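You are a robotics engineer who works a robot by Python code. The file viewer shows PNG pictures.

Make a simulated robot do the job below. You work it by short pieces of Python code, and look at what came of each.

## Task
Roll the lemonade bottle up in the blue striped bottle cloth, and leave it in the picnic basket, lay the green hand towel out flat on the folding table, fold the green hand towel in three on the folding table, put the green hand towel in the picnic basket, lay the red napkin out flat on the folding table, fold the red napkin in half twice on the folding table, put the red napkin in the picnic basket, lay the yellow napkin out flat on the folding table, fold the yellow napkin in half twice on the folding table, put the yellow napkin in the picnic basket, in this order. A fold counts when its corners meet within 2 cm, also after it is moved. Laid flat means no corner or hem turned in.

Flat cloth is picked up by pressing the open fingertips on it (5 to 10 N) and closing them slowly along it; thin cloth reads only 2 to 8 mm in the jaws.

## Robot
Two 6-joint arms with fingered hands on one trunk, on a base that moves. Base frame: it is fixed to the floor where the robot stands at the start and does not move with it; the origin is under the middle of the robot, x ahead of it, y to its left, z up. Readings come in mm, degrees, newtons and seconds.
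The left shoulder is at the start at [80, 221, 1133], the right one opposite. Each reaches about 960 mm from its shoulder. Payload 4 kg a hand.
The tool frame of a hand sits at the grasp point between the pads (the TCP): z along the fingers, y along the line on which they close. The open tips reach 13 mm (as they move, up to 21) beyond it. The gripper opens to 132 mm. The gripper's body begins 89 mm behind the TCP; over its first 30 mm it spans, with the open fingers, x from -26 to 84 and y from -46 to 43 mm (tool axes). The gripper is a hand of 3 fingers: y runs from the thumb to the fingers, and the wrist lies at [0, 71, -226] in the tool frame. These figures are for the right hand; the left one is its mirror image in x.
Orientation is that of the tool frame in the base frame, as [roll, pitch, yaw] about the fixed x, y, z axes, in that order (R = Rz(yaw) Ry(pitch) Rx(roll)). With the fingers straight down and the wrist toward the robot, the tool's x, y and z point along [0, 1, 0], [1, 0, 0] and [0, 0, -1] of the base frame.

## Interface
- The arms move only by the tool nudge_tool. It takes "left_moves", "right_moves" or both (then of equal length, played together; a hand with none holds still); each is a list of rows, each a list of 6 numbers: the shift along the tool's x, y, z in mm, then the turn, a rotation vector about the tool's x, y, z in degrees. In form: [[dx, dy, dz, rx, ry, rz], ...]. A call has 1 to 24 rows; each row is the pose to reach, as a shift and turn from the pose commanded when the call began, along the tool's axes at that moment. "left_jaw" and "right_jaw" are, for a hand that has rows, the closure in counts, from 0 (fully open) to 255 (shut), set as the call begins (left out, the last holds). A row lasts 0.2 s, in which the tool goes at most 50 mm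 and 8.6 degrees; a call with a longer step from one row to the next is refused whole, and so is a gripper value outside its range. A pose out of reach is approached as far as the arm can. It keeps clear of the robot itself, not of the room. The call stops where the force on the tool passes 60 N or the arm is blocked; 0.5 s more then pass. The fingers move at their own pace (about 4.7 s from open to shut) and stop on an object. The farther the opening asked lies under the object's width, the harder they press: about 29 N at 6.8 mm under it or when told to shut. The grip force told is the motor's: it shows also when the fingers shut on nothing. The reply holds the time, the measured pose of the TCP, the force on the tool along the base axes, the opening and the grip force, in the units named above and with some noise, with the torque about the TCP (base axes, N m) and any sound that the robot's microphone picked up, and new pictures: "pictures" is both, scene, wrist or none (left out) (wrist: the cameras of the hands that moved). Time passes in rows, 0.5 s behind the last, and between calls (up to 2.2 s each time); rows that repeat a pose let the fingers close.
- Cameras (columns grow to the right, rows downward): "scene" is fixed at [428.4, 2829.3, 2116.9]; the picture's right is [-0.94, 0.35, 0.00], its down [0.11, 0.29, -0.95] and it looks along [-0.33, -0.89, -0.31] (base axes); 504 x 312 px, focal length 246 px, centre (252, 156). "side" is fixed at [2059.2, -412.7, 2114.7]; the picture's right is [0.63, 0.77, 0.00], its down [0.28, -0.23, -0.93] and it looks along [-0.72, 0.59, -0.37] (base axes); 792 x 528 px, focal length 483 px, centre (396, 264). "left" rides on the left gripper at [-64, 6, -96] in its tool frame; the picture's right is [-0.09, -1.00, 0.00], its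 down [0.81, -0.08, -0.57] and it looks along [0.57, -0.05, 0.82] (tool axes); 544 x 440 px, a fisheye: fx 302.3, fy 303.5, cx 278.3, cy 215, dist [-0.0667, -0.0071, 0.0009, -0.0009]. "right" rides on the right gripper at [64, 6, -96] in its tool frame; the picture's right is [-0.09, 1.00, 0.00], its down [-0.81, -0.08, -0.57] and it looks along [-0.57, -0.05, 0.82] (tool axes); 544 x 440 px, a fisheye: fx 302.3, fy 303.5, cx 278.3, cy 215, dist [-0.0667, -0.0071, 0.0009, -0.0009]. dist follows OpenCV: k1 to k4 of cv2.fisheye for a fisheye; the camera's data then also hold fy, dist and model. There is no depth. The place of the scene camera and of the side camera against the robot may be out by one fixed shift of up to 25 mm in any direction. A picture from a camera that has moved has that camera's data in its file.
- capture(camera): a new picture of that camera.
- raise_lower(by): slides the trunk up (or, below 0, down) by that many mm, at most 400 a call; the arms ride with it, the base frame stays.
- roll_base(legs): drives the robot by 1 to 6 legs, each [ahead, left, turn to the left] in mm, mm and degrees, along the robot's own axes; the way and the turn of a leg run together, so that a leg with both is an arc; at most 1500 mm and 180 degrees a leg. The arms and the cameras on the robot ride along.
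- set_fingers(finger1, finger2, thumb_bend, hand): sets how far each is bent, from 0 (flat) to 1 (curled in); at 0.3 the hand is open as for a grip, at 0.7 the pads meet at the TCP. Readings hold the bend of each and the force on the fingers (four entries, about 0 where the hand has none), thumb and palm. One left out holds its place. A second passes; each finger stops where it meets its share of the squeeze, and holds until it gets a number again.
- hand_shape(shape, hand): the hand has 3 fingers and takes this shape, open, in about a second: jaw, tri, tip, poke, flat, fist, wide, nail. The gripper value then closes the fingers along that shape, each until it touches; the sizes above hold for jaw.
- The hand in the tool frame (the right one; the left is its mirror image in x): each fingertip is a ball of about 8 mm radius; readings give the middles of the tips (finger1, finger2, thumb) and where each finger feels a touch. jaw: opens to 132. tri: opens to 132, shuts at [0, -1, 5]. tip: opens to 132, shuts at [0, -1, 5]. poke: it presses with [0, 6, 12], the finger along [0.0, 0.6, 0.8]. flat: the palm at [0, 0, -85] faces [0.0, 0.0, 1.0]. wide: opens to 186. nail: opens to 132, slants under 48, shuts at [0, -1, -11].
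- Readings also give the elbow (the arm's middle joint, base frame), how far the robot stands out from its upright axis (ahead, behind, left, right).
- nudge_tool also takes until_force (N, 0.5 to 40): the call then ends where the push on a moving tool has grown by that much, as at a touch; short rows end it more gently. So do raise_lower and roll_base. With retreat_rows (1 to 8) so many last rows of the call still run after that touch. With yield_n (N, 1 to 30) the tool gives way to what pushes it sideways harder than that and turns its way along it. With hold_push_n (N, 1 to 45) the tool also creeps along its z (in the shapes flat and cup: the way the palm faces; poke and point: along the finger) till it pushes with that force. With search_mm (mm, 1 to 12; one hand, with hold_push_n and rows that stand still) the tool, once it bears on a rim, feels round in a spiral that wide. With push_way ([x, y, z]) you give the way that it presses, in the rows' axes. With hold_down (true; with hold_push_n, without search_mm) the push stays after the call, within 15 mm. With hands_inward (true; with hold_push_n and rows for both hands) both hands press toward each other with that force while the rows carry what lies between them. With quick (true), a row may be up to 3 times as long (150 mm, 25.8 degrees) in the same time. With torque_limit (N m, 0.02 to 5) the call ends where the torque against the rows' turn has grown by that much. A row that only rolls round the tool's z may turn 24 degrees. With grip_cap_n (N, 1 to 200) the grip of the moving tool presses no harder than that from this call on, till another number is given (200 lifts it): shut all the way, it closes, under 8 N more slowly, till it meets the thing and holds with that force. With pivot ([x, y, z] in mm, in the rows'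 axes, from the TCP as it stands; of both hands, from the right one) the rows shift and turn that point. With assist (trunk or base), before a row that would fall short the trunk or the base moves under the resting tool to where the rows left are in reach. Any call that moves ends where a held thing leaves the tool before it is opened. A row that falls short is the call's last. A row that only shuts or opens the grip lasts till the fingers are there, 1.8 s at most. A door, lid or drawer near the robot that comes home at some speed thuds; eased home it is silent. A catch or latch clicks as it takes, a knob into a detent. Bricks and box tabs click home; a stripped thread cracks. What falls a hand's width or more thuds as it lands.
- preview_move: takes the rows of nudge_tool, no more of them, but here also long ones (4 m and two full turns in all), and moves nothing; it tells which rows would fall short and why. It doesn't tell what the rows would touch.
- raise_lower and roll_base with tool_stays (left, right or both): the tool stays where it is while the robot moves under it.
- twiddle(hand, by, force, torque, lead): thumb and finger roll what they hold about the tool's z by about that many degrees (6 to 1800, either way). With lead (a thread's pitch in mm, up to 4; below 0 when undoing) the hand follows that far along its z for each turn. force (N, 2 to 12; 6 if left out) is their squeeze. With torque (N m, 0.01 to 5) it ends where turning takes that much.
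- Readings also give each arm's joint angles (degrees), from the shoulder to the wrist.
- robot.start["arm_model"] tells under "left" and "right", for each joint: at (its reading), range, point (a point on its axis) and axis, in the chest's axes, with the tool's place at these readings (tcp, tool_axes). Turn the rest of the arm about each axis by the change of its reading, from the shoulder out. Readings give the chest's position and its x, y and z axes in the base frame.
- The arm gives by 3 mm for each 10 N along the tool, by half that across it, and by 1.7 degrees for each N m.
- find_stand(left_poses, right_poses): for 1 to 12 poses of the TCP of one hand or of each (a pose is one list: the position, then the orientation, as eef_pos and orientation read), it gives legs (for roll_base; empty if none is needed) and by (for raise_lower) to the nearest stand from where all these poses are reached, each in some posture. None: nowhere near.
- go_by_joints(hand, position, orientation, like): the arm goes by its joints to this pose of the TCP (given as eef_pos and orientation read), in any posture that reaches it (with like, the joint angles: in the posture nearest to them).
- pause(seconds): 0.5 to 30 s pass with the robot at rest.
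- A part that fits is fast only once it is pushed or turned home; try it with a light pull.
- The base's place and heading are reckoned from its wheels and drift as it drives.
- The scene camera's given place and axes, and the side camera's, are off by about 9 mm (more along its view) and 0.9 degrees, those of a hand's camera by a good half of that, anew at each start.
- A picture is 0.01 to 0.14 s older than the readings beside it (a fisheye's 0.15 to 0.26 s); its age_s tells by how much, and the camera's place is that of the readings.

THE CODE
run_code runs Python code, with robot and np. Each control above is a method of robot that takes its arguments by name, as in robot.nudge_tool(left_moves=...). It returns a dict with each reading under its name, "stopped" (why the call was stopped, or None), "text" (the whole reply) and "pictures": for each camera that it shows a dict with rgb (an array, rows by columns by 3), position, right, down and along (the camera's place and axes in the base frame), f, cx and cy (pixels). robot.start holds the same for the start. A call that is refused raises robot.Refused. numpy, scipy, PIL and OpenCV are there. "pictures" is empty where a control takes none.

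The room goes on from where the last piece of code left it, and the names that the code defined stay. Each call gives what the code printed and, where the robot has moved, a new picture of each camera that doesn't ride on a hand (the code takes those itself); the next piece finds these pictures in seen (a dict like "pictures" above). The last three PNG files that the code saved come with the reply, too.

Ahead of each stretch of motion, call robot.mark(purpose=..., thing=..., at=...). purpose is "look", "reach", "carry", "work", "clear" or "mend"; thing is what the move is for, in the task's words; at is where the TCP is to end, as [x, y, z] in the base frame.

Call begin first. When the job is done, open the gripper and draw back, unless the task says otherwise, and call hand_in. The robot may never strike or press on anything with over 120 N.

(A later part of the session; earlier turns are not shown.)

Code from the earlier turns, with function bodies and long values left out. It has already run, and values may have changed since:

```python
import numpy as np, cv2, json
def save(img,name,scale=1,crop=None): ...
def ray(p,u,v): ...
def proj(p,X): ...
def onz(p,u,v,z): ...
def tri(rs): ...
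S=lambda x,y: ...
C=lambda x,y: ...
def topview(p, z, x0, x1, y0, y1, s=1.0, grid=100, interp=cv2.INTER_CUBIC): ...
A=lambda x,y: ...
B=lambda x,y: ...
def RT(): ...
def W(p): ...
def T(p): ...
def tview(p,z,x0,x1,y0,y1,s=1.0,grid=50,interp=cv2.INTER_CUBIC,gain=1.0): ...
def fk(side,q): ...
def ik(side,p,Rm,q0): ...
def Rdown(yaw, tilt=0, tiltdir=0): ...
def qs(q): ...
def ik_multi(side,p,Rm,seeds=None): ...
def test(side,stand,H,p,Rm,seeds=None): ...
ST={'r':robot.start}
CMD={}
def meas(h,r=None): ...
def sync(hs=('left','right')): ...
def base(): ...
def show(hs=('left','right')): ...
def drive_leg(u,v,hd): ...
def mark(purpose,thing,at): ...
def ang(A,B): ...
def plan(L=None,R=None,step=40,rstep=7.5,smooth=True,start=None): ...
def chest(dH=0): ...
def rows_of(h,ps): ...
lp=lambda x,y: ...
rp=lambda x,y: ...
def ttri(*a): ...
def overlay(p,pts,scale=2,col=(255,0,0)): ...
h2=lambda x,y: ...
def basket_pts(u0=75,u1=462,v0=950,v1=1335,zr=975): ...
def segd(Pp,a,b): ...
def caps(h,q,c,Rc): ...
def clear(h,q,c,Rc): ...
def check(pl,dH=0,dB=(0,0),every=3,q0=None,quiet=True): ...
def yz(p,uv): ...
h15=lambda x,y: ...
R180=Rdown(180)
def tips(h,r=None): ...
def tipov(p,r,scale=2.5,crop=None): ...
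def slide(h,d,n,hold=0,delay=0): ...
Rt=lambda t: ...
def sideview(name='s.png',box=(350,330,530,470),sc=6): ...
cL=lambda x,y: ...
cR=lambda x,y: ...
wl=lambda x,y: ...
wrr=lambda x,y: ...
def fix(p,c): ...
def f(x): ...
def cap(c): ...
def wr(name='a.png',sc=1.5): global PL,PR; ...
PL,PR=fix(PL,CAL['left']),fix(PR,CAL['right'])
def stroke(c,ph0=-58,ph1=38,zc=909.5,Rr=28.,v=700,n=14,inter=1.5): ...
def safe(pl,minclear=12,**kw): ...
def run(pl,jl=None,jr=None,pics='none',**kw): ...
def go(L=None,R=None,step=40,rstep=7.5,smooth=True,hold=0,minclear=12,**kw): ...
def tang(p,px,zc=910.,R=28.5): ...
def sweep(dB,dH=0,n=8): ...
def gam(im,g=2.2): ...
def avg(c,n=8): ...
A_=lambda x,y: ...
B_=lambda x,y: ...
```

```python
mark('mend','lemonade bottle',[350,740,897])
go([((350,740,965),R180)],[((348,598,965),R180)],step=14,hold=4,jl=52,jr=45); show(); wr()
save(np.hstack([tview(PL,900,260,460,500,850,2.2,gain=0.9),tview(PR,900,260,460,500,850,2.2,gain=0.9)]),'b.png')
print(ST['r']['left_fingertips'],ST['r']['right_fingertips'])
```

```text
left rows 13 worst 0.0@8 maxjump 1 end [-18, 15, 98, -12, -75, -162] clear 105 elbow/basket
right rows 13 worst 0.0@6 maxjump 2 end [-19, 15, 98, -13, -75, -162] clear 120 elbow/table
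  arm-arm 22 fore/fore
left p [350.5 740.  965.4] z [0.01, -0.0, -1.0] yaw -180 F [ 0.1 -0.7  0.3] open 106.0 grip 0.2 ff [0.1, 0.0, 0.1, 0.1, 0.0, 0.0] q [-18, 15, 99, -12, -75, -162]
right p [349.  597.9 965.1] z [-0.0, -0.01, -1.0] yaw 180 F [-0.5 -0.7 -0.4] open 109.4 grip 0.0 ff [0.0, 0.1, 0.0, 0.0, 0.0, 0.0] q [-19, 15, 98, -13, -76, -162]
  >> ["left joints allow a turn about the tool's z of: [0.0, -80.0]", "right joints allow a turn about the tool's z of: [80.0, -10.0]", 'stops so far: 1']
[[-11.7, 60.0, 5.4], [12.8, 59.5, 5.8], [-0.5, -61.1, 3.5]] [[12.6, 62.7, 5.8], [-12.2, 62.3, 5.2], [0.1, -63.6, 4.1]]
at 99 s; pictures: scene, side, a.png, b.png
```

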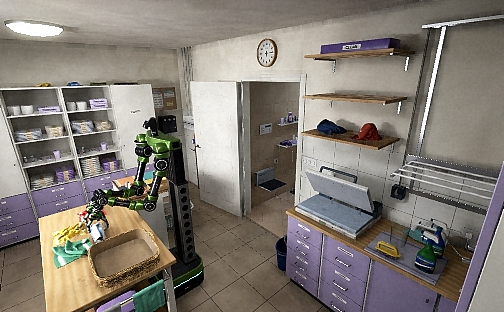

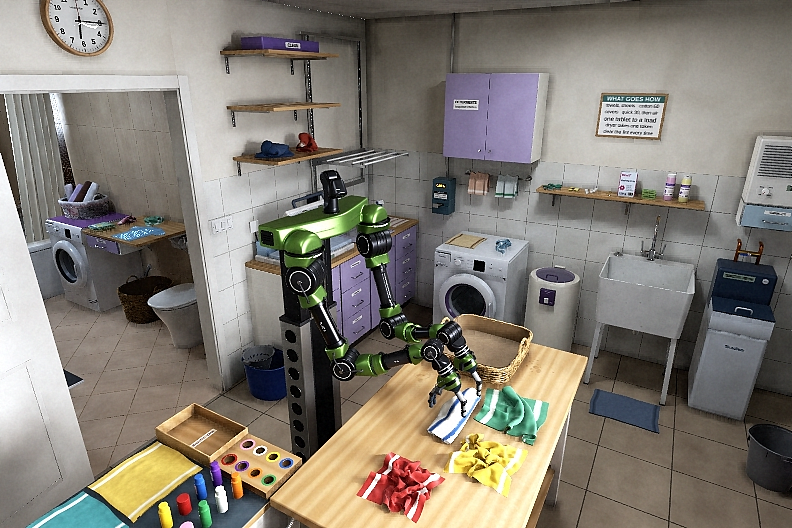

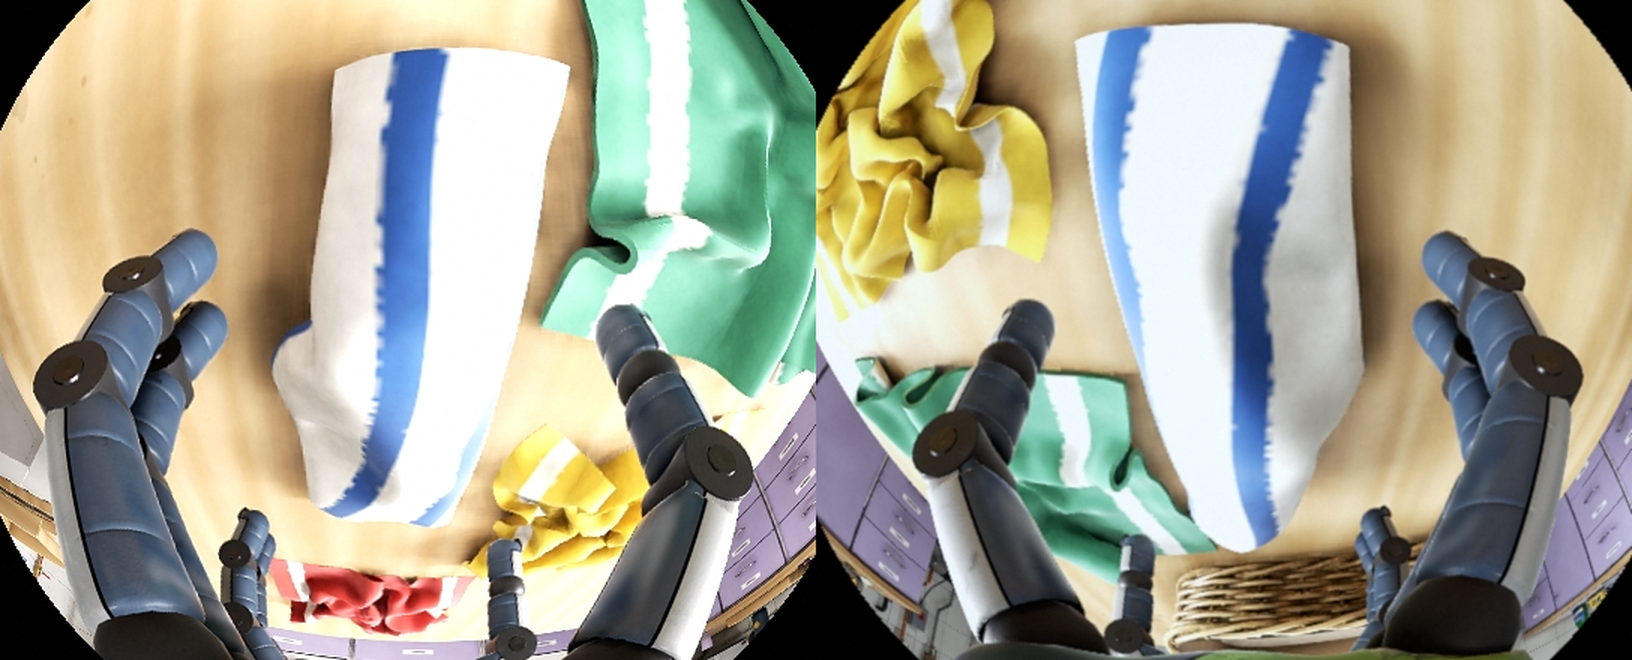

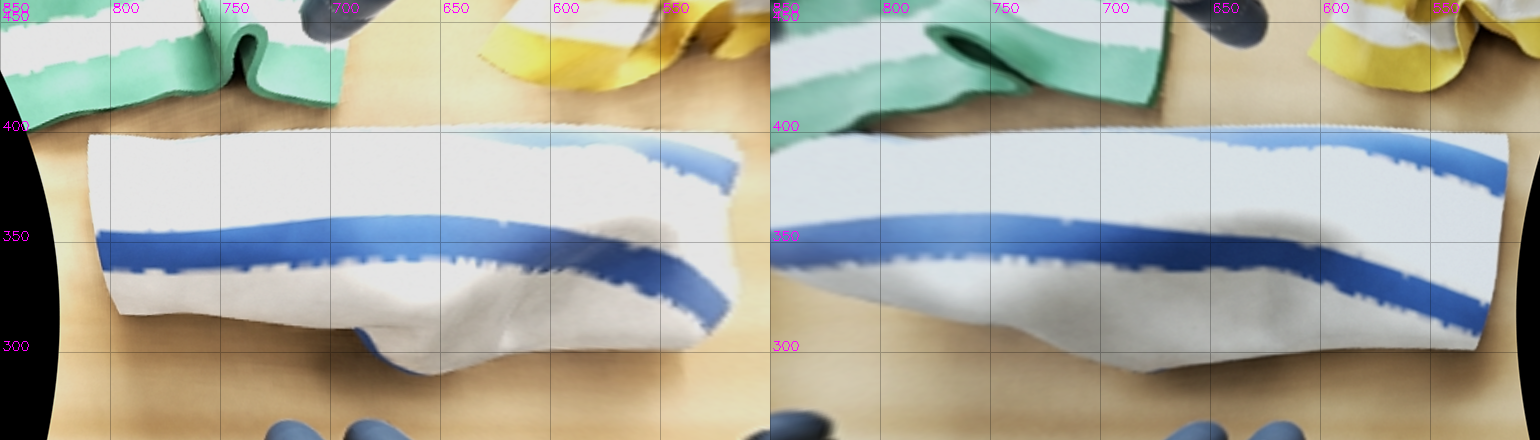

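```python
mark('mend','lemonade bottle',[369,738,897])
go([((349,738,915),R180)],[((347,598,915),R180)],step=17)
go([((349,738,897),R180)],[((347,598,897),R180)],step=5,until_force=5); show()
pl={h:slide(h,(369-CMD[h][0][0],0,0),12,7) for h in CMD}
run(pl,jl=195,jr=243,grip_cap_n=25); show(); wr(); sideview()
print(ST['r']['left_fingertips'],ST['r']['right_fingertips'])
```

```text
left rows 3 worst 0.0@0 maxjump 3 end [-19, 14, 92, -13, -68, -160] clear 100 hand/table
right rows 3 worst 0.0@0 maxjump 3 end [-19, 13, 92, -13, -68, -160] clear 100 hand/table
  arm-arm 20 fore/fore
left rows 4 worst 0.0@3 maxjump 1 end [-19, 13, 89, -13, -65, -160] clear 82 hand/table
right rows 4 worst 0.0@3 maxjump 1 end [-19, 13, 90, -13, -65, -159] clear 82 hand/table
  arm-arm 20 fore/fore
left p [348.8 738.2 896.8] z [0.0, -0.0, -1.0] yaw -180 F [-0.2 -0.3 -0.5] open 106.0 grip 0.0 ff [0.0, 0.1, 0.1, 0.0, 0.0, 0.1] q [-19, 13, 90, -13, -65, -160]
right p [347.8 598.2 897.3] z [-0.0, -0.01, -1.0] yaw 180 F [-0.  -0.4  0. ] open 109.4 grip 0.1 ff [0.0, 0.1, 0.0, 0.1, 0.0, 0.0] q [-19, 13, 90, -14, -65, -159]
  >> ["left joints allow a turn about the tool's z of: [10.0, -100.0]", "right joints allow a turn about the tool's z of: [60.0, -10.0]", 'stops so far: 1']
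left p [369.1 737.7 897.2] z [0.0, -0.0, -1.0] yaw -180 F [-0.2 -0.7 -0.4] open 27.0 grip 0.6 ff [0.0, 0.0, 0.1, 0.0, 0.0, 0.0] q [-18, 16, 86, -13, -64, -160]
right p [369.5 598.  897.3] z [-0.0, -0.01, -1.0] yaw 180 F [-0.6 -0.3 -0.2] open 8.0 grip 9.5 ff [0.0, 0.0, 0.1, 0.0, 0.0, 0.0] q [-19, 16, 86, -14, -64, -160]
  >> ["left joints allow a turn about the tool's z of: [10.0, -110.0]", "right joints allow a turn about the tool's z of: [110.0, -10.0]", 'stops so far: 1']
[[-11.6, 22.4, 5.5], [12.3, 23.4, 4.9], [0.3, -22.9, 3.8]] [[12.6, 9.7, 4.7], [-12.0, 11.3, 4.8], [0.1, -8.8, 3.1]]
at 106 s; pictures: scene, side, a.png, s.png
```

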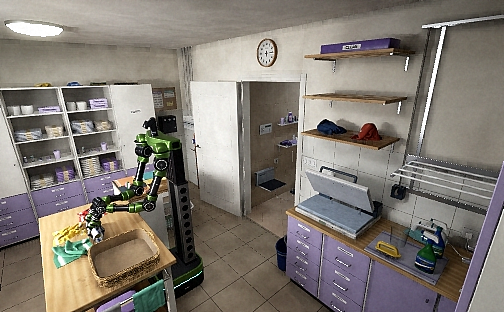

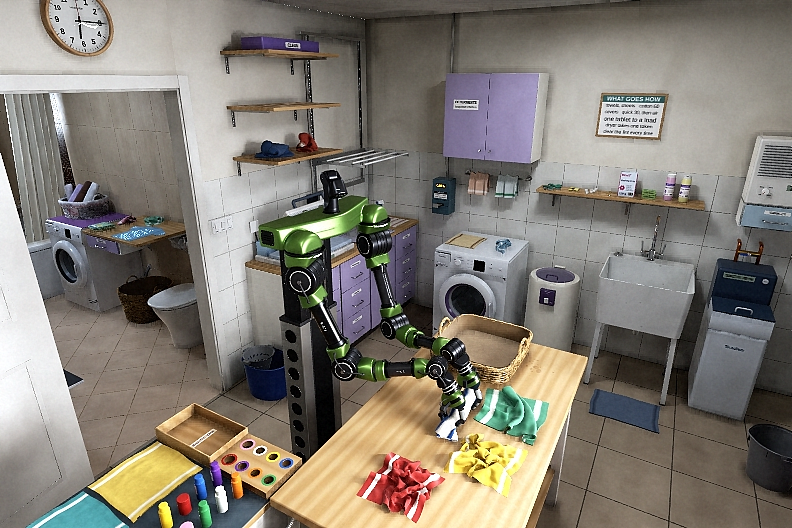

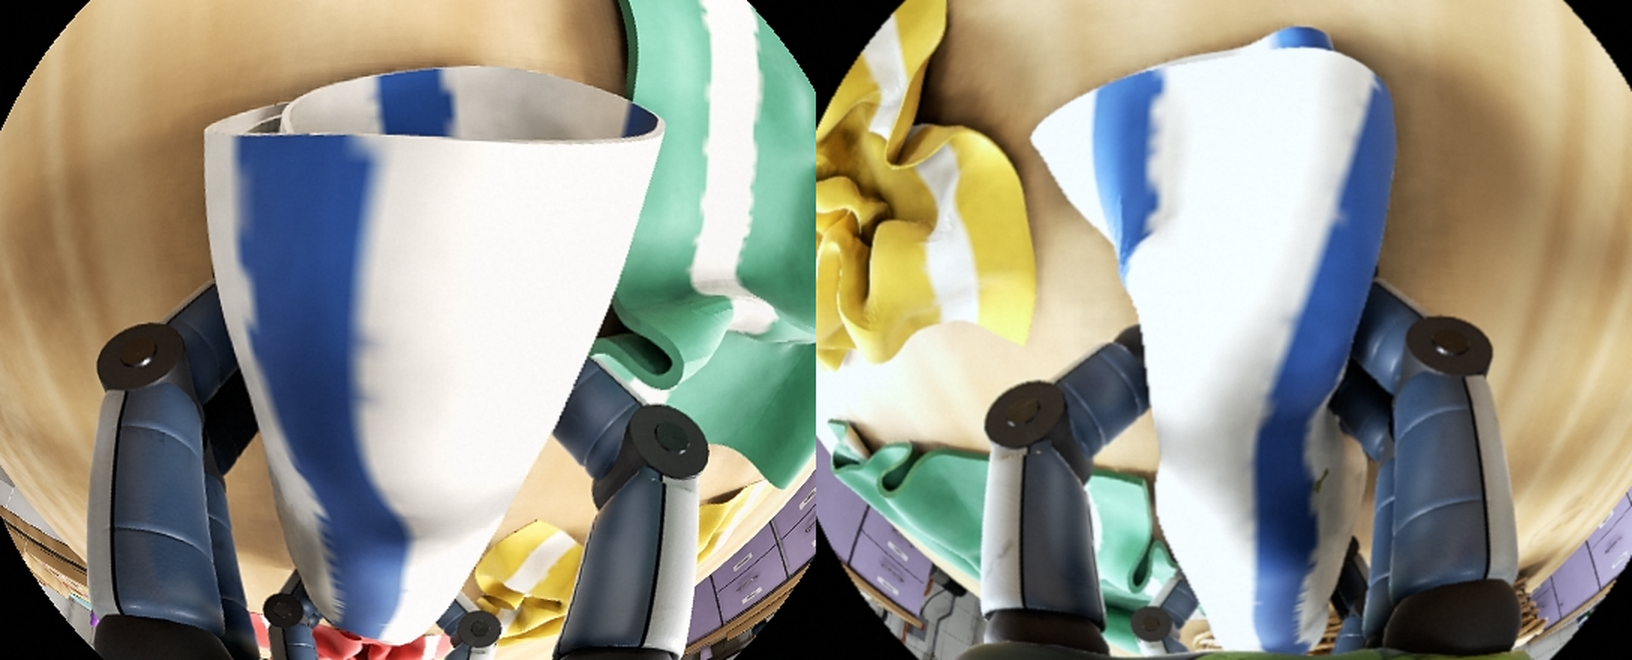

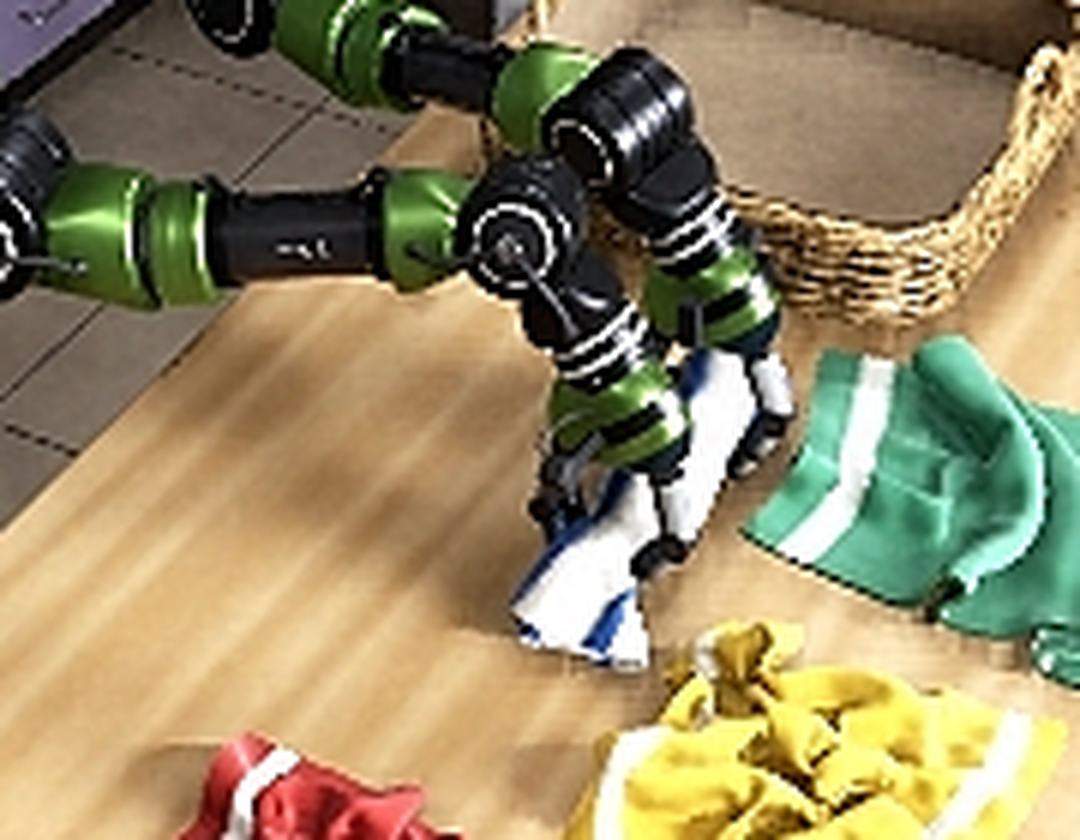

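```python
mark('carry','lemonade bottle',[369,738,920])
run({h:slide(h,(0,0,22),6,3) for h in CMD}); show(); print(ST['r']['left_moment'],ST['r']['right_moment']); wr(); sideview()
```

```text
left p [368.5 738.  920.1] z [0.0, -0.0, -1.0] yaw -180 F [ 0.4 -0.7 -3.2] open 27.0 grip 1.2 ff [0.1, 0.1, 0.1, 0.0, 0.0, 0.0] q [-18, 16, 90, -12, -67, -161]
right p [369.4 597.6 919.1] z [-0.0, -0.01, -1.0] yaw 180 F [ 0.   0.3 -2.5] open 4.3 grip 0.8 ff [0.0, 0.0, 0.0, 0.0, 0.0, 0.0] q [-18, 16, 89, -13, -67, -160]
  >> ["left joints allow a turn about the tool's z of: [10.0, -100.0]", "right joints allow a turn about the tool's z of: [100.0, -10.0]", 'stops so far: 1']
[0.07, 0.03, 0.02] [-0.04, -0.04, -0.01]
at 109 s; pictures: scene, side, a.png, s.png
```

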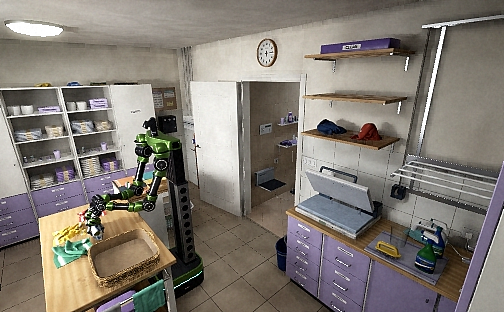

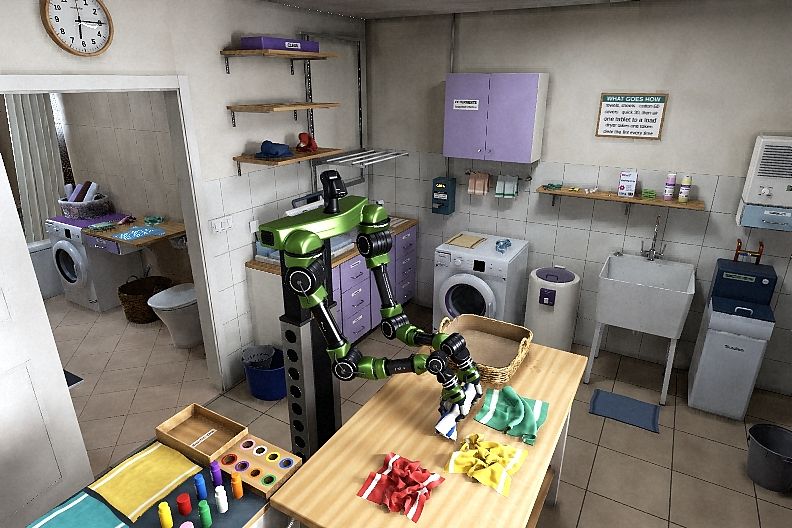

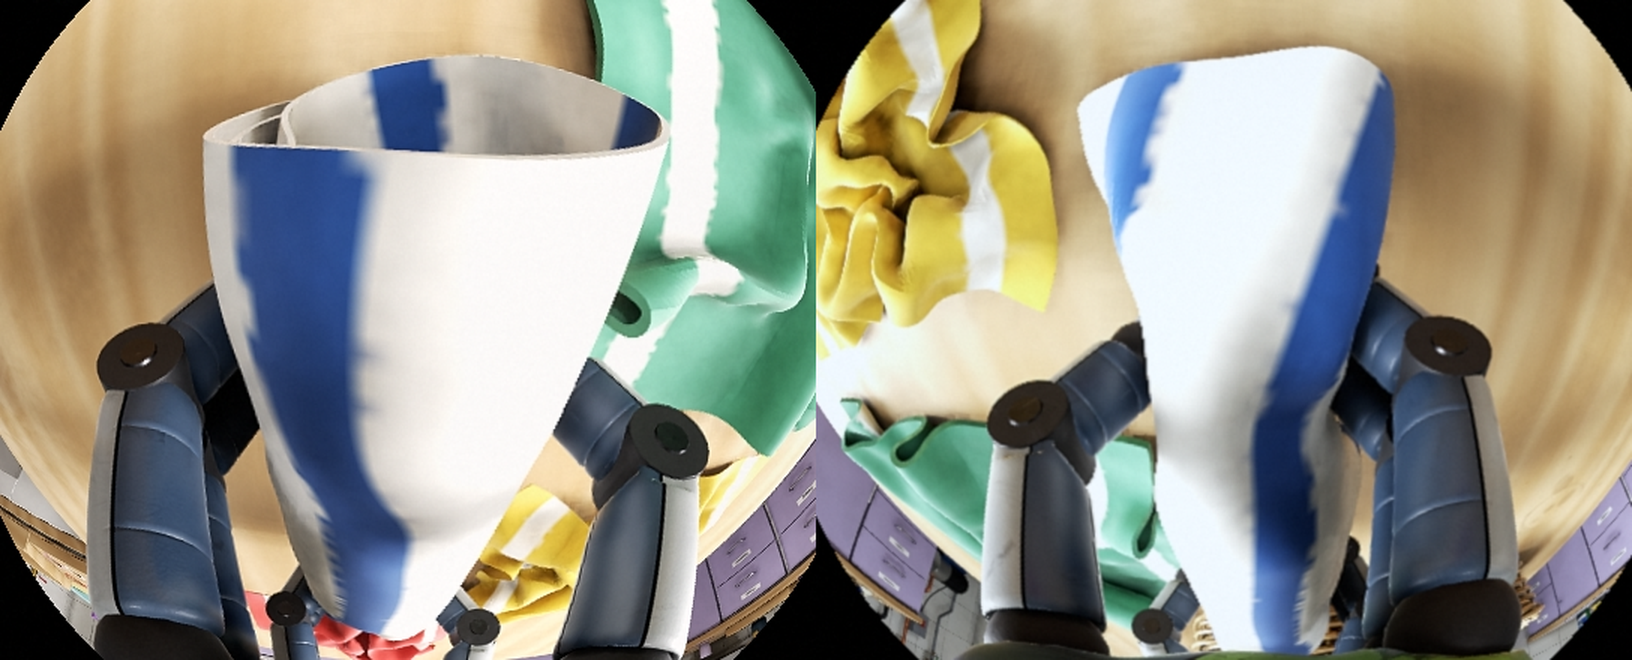

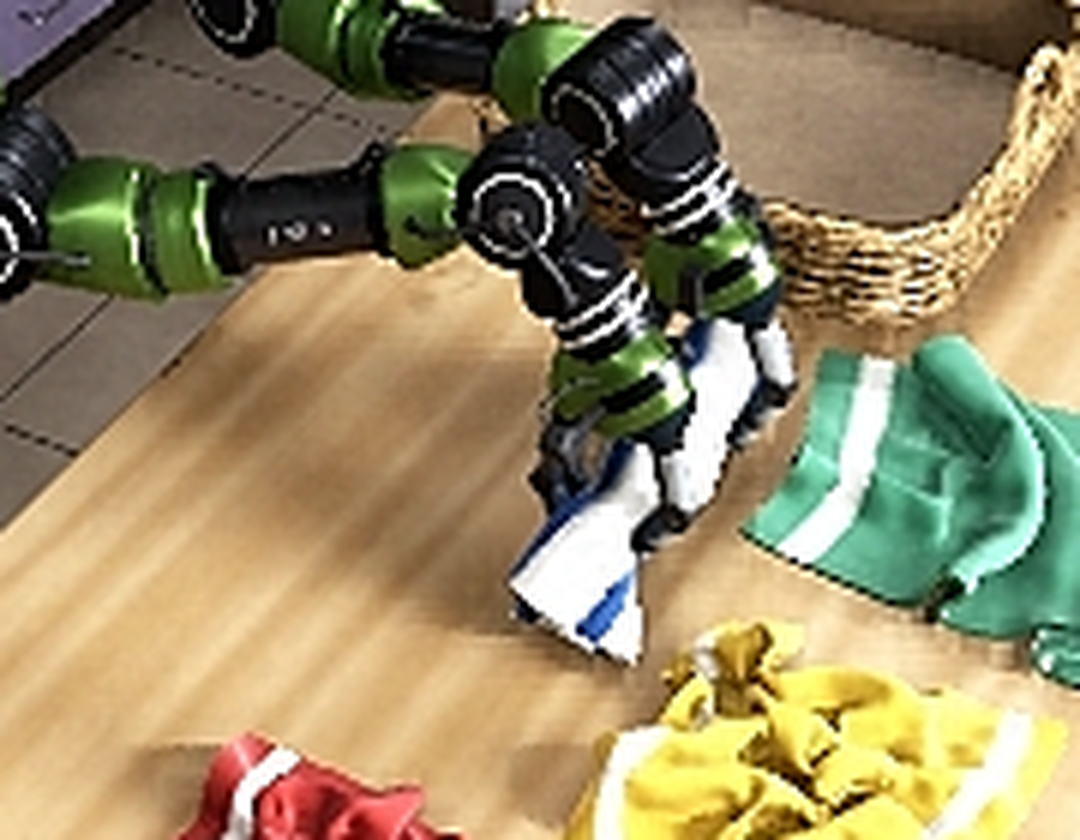

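```python
mark('carry','lemonade bottle',[360,1208,905])
ST['r']=robot.raise_lower(by=135); sync(); show(); print(sweep((0,475),n=14)); wr()
```

```text
left p [ 368.2  738.2 1053.4] z [0.0, -0.0, -1.0] yaw -180 F [-0.4 -0.6 -2.7] open 27.0 grip 0.6 ff [0.0, 0.0, 0.0, 0.1, 0.1, 0.1] q [-18, 16, 89, -12, -67, -161]
right p [ 368.9  597.8 1053.2] z [-0.0, -0.01, -1.0] yaw 180 F [-0.3 -0.1 -2.4] open 4.2 grip 0.8 ff [0.1, 0.0, 0.0, 0.1, 0.0, 0.0] q [-19, 16, 89, -13, -67, -160]
  >> ['stops so far: 1']
(np.float64(132.30687092488012), 'left hand/basket')
at 111 s; pictures: scene, side, a.png
```

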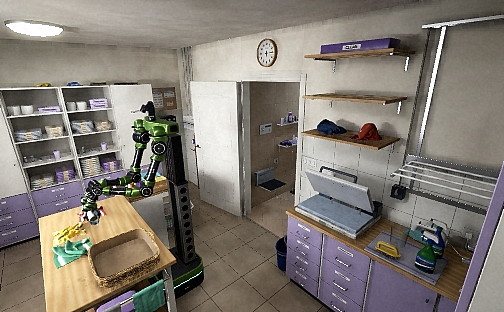

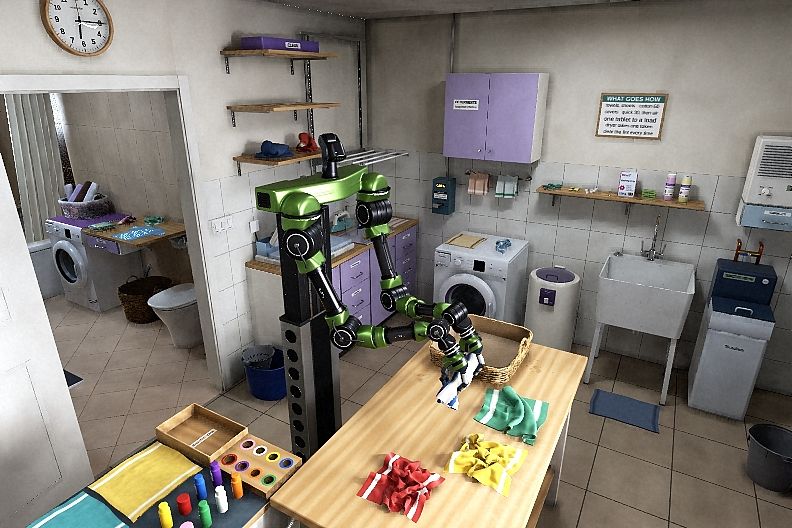

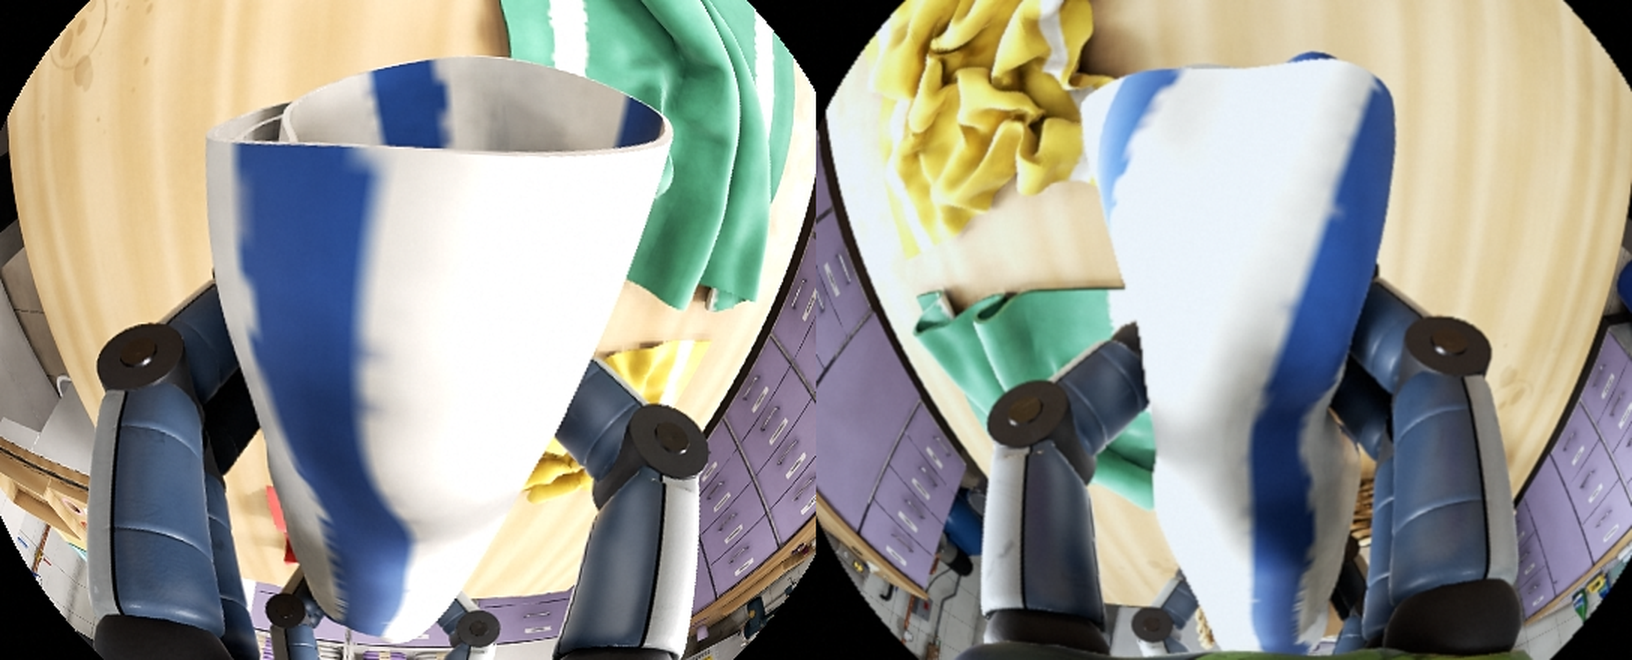

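```python
mark('carry','lemonade bottle',[360,1208,905])
ST['r']=robot.roll_base(legs=[drive_leg(-250,1140,0)]); sync(); show(); print(base()); wr()
save(np.hstack([tview(PL,888,0,520,900,1400,1.4),tview(PR,888,0,520,900,1400,1.4)]),'b.png')
sideview(box=(400,260,580,400))
```

```text
left p [ 361.5 1209.1 1054.4] z [0.0, -0.0, -1.0] yaw -180 F [ 0.3 -0.4 -3.1] open 27.0 grip 0.9 ff [0.1, 0.0, 0.0, 0.1, 0.1, 0.0] q [-18, 16, 89, -12, -67, -161]
right p [ 362.8 1068.8 1053.9] z [-0.0, -0.0, -1.0] yaw 180 F [-0.1 -0.5 -2.1] open 4.2 grip 0.1 ff [0.0, 0.0, 0.0, 0.0, 0.0, 0.1] q [-18, 16, 89, -13, -67, -160]
  >> ['stops so far: 1']
(np.float64(-250.5794572891775), np.float64(1136.4280248148852), np.float64(0.1999999999999993))
at 129 s; pictures: scene, side, a.png, b.png, s.png
```

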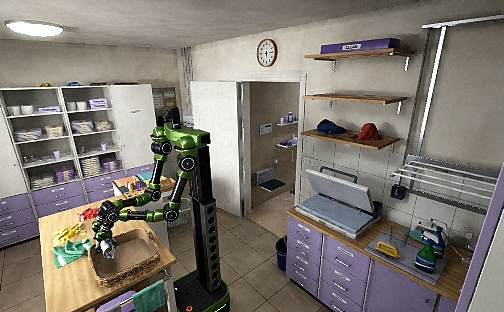

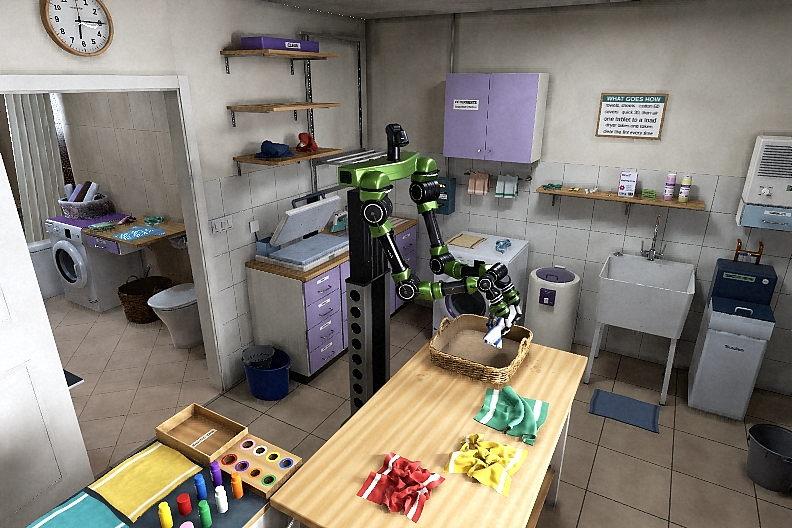

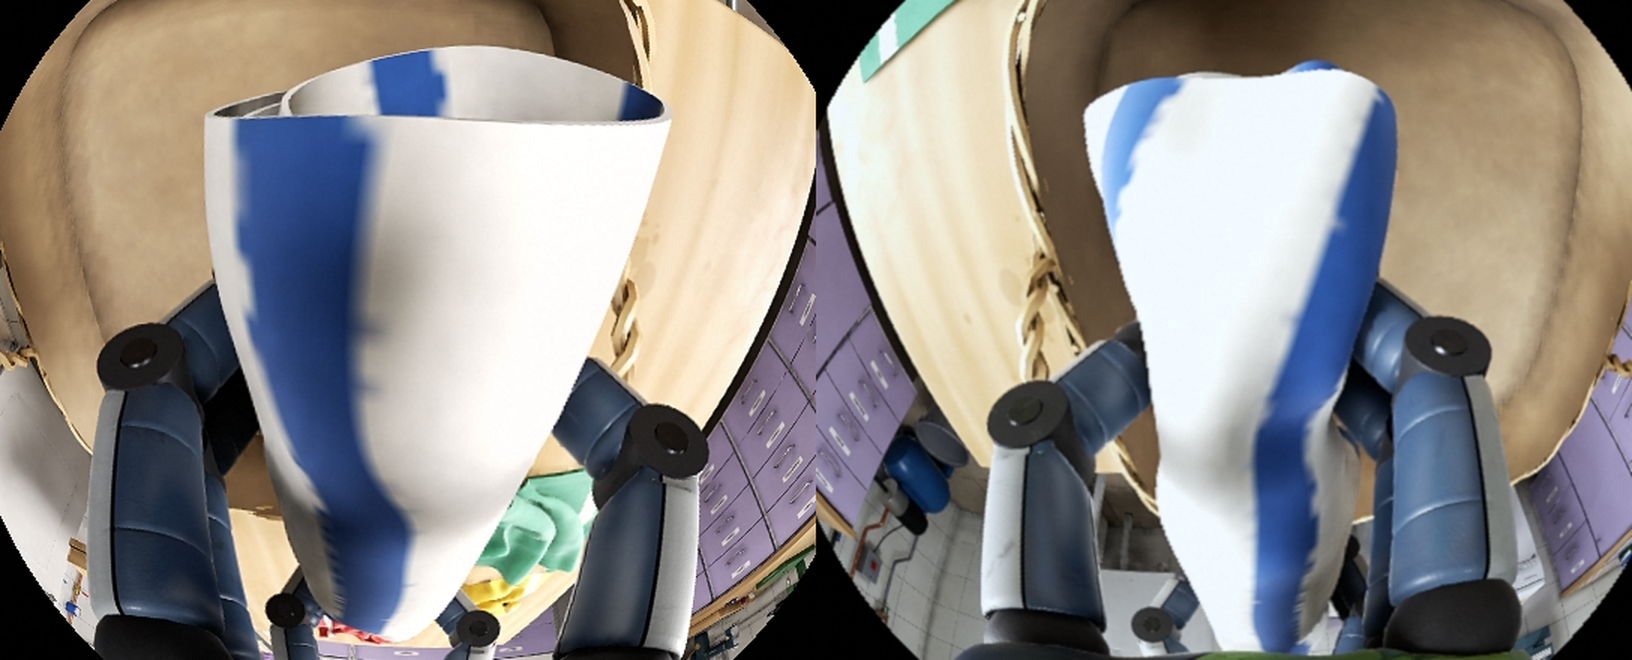

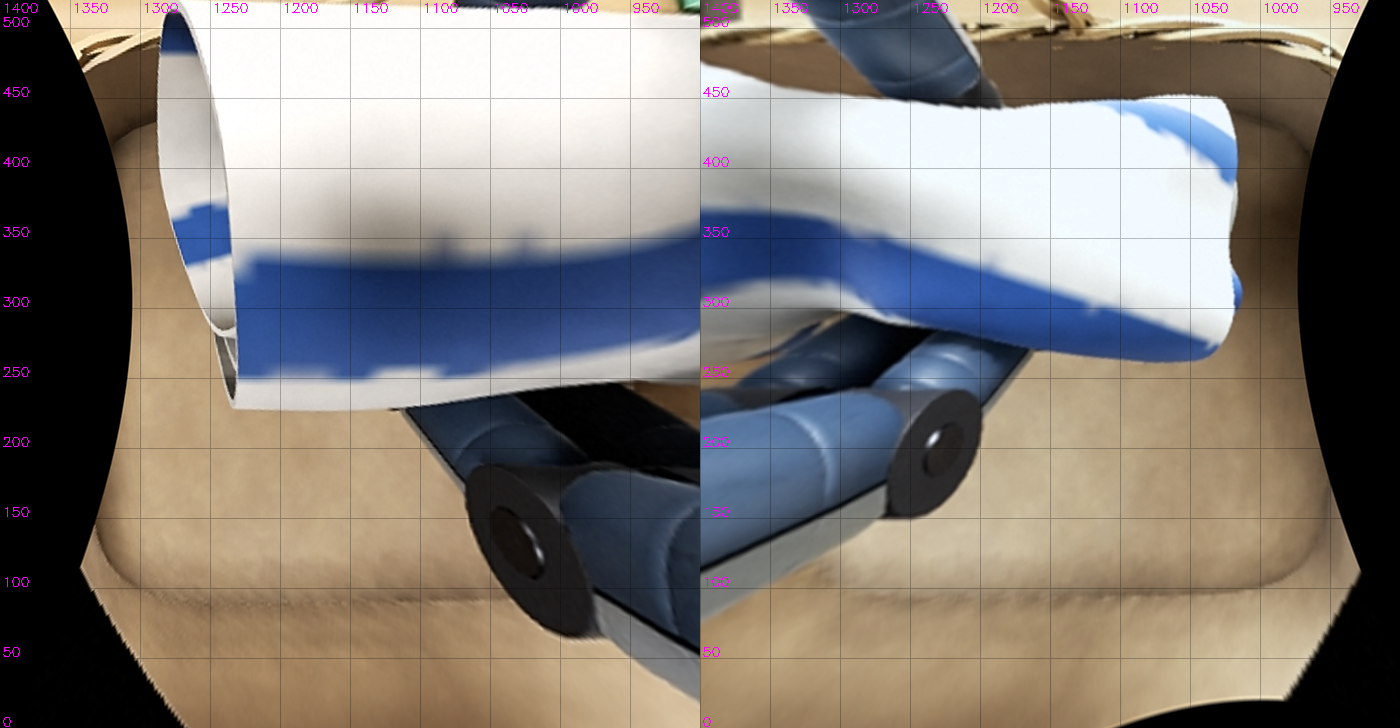

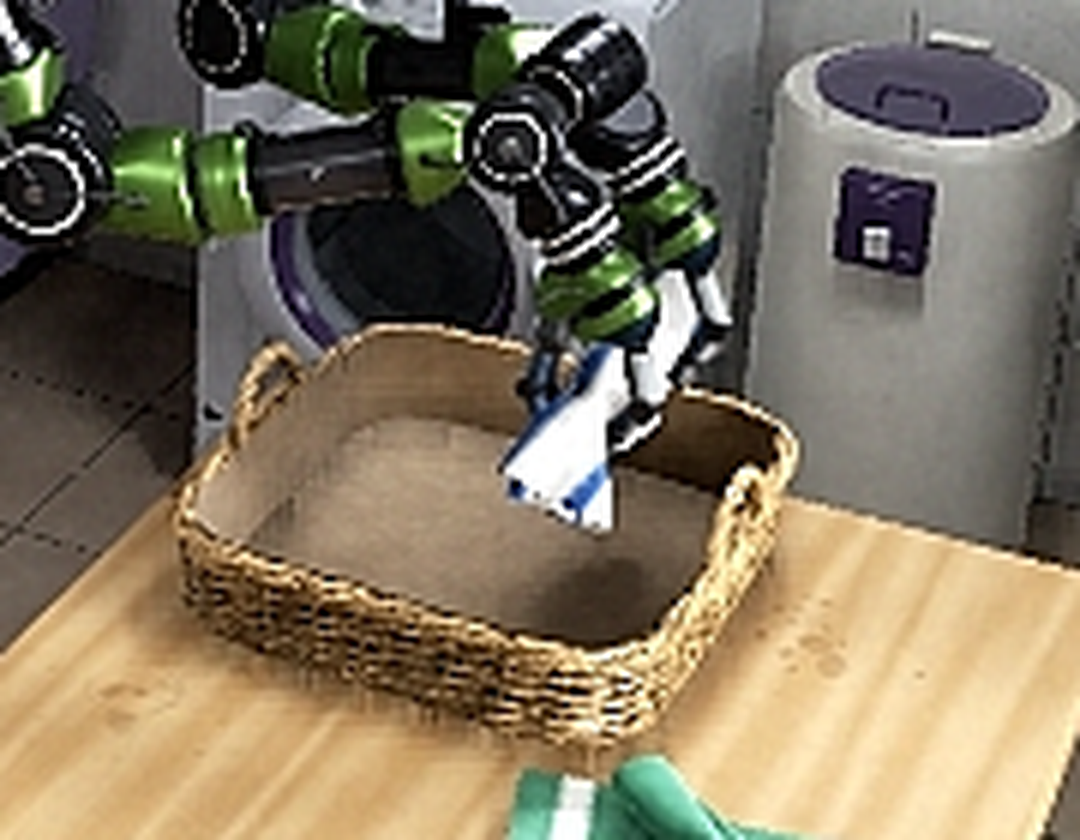

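```python
pL,RL=meas('left')
def intool(px,x=-20):
    o,d=yz(PL,px); o=RL.T@(o-pL); d=RL.T@d; return o+d*(x-o[0])/d[0]
for nm,f1,th in[(0,(200,353),(624,430)),(27,(138,355),(668,437)),(46,(112,362),(688,447)),(61,(98,368),(701,454)),(88,(76,378),(713,462)),(106,(68,381),(716,463))]:
    print(nm,intool(wl(*f1),-21),intool(wl(*th),-9))
for z in(965,975,985): print(z,[T(onz(PR,*wrr(*c),z)) for c in[(1022,100),(1040,230),(1625,270),(1590,420)]],[T(onz(PL,*wl(*c),z)) for c in[(625,10),(640,80),(8,280),(60,420)]])
print(ttri((PL,wl(622,290)),(PR,wrr(1078,345))),ttri((PL,wl(18,352)),(PR,wrr(1612,362))))
```

```text
0 [-21.   37.3 -41.1] [ -9.  -42.8 -40.1]
27 [-21.   49.2 -43.9] [ -9.  -53.8 -42.3]
46 [-21.   53.9 -46.8] [ -9.  -58.4 -45.5]
61 [-21.   56.1 -48.9] [ -9.  -61.4 -47.7]
88 [-21.   59.8 -52.4] [ -9.  -64.  -50.3]
106 [-21.   61.2 -53.5] [ -9.  -64.9 -50.7]
965 [array([ 452. , 1008.8,  965. ]), array([ 457.8, 1074.5,  965. ]), array([  95.7, 1115.5,  965. ]), array([  51.9, 1273.5,  965. ])] [array([ 438.2, 1318.3,  965. ]), array([ 450.9, 1286.9,  965. ]), array([  70.1, 1151. ,  965. ]), array([  61.8, 1003.2,  965. ])]
975 [array([ 446.9, 1008.5,  975. ]), array([ 452.4, 1070.7,  975. ]), array([ 109.5, 1109.6,  975. ]), array([  68. , 1259.2,  975. ])] [array([ 433.7, 1316.1,  975. ]), array([ 445.7, 1286.4,  975. ]), array([  85.6, 1157.9,  975. ]), array([  77.8, 1018.2,  975. ])]
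985 [array([ 441.8, 1008.3,  985. ]), array([ 447., 1067.,  985.]), array([ 123.3, 1103.6,  985. ]), array([  84.1, 1244.9,  985. ])] [array([ 429.1, 1313.9,  985. ]), array([ 440.4, 1286. ,  985. ]), array([ 101.2, 1164.8,  985. ]), array([  93.8, 1033.1,  985. ])]
(array([ 480.1, 1168.7,  938.4]), array([8.3, 8.3])) (array([ 147.3, 1144.6, 1022.6]), array([3.3, 3.3]))
at 129 s; pictures: none, as the robot has not moved
```

```python
mark('carry','lemonade bottle',[360,1210,904])
Lw=[((368,1210,990),R180),((369,1210,948),R180),((361,1210,918),R180)]
Rw=[((368,1070,989),R180),((369,1070,947),R180),((361,1070,917),R180)]
go(Lw,Rw,step=[20,14,8]); show()
go([((359,1210,896),R180)],[((359,1070,895),R180)],step=3,until_force=4); show(); wr()
```

```text
left rows 11 worst 0.0@3 maxjump 4 end [-18, 17, 64, -16, -44, -155] clear 56 cam/basket
right rows 11 worst 0.0@8 maxjump 4 end [-19, 18, 64, -17, -44, -153] clear 51 cam/basket
  arm-arm 20 fore/fore
left p [ 361.  1212.1  917.5] z [-0.0, -0.0, -1.0] yaw 180 F [ 0.1 -0.  -3. ] open 27.0 grip 1.1 ff [0.0, 0.0, 0.0, 0.1, 0.0, 0.0] q [-18, 17, 65, -16, -44, -155]
right p [ 360.9 1072.1  916.8] z [0.0, 0.0, -1.0] yaw -180 F [ 0.4 -0.8 -1.4] open 4.1 grip 0.3 ff [0.0, 0.0, 0.0, 0.2, 0.0, 0.0] q [-19, 17, 65, -17, -44, -153]
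  >> ["left joints allow a turn about the tool's z of: [10.0, -90.0]", "right joints allow a turn about the tool's z of: [60.0, -10.0]", 'stops so far: 1']
left rows 8 worst 0.0@3 maxjump 1 end [-18, 18, 59, -18, -40, -152] clear 44 cam/basket
right rows 8 worst 0.0@0 maxjump 1 end [-18, 18, 59, -19, -40, -151] clear 39 cam/basket
  arm-arm 20 fore/fore
STOPPED stopped in row 8 (right hand): the force on the tool changed by as much as was asked; the commanded pose now lies on the row's line, as far along as the tool got
left p [ 359.  1212.2  902.9] z [-0.0, -0.0, -1.0] yaw 180 F [ 0.2  0.2 -2.5] open 27.1 grip 0.3 ff [0.0, 0.0, 0.0, 0.0, 0.0, 0.0] q [-18, 17, 62, -17, -42, -154]
right p [ 360.2 1072.2  903.4] z [0.0, 0.0, -1.0] yaw -180 F [-0.3 -0.3  0.5] open 4.3 grip 0.3 ff [0.1, 0.1, 0.0, 0.0, 0.0, 0.1] q [-19, 18, 62, -18, -42, -152]
  >> ["left joints allow a turn about the tool's z of: [10.0, -80.0]", "right joints allow a turn about the tool's z of: [80.0, -10.0]", 'stops so far: 1', "stopped in row 8 (right hand): the force on the tool changed by as much as was asked; the commanded pose now lies on the row's line, as far along as the tool got"]
at 133 s; pictures: scene, side, a.png
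```

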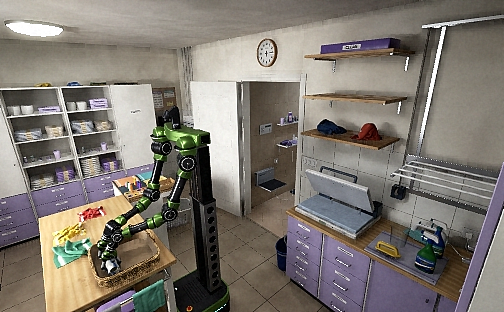

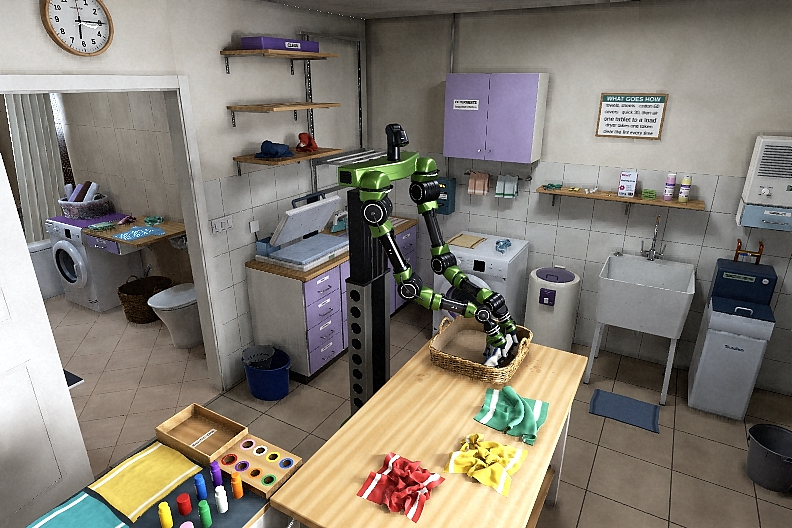

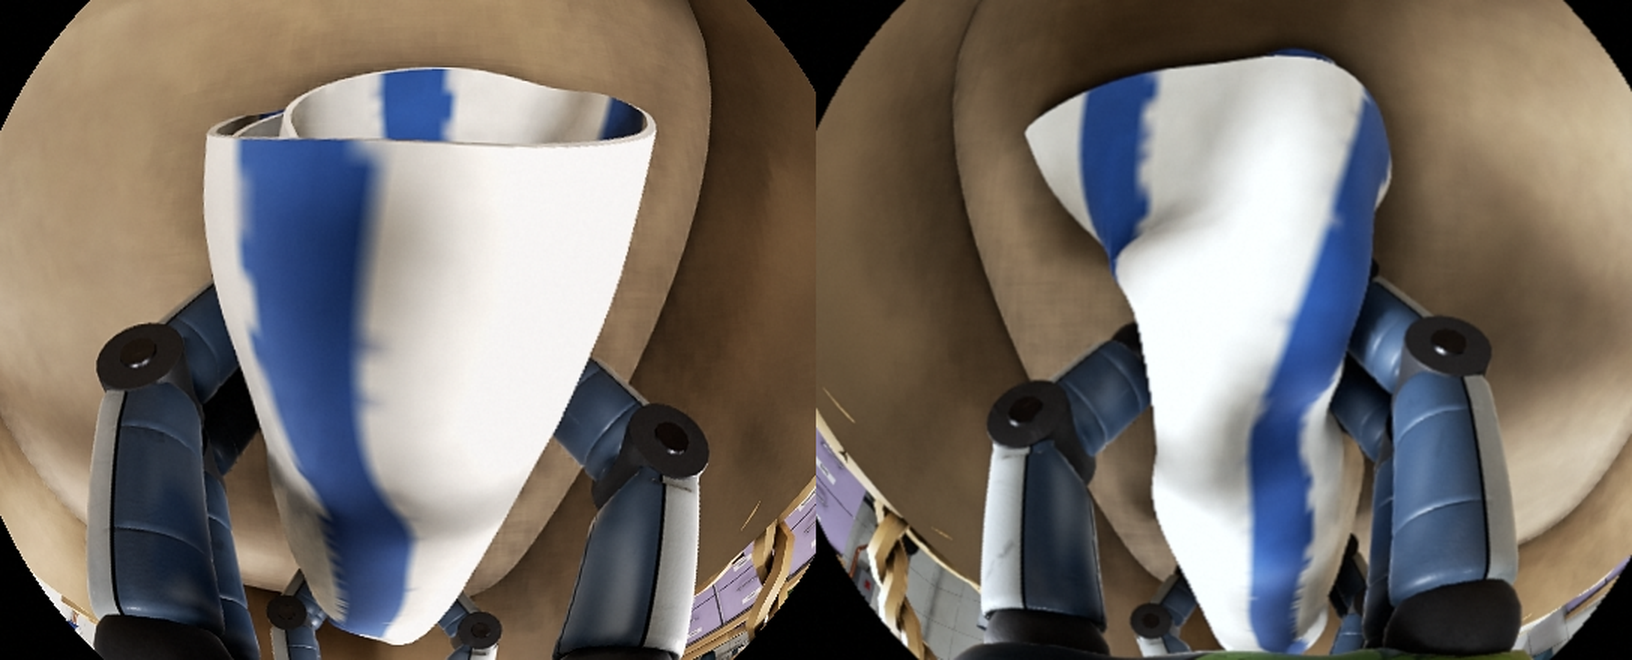

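```python
mark('clear','lemonade bottle',[359,1212,1050])
pl={'left':slide('left',(0,0,1),2,12),'right':slide('right',(0,0,1.5),2,12)}
run(pl,jl=88,jr=85); show(); wr()
```

```text
left p [ 359.1 1211.2  904.1] z [-0.0, -0.0, -1.0] yaw 180 F [-0.7 -0.8 -0.2] open 86.2 grip 0.1 ff [0.1, 0.0, 0.0, 0.0, 0.0, 0.0] q [-18, 18, 62, -17, -42, -154]
right p [ 359.3 1071.5  905.1] z [0.0, 0.0, -1.0] yaw -180 F [ 0.4 -0.4 -0.2] open 88.0 grip 0.1 ff [0.0, 0.0, 0.0, 0.0, 0.0, 0.0] q [-19, 18, 62, -18, -42, -152]
  >> ["left joints allow a turn about the tool's z of: [10.0, -80.0]", "right joints allow a turn about the tool's z of: [80.0, -10.0]", 'stops so far: 1']
at 137 s; pictures: scene, side, a.png
```

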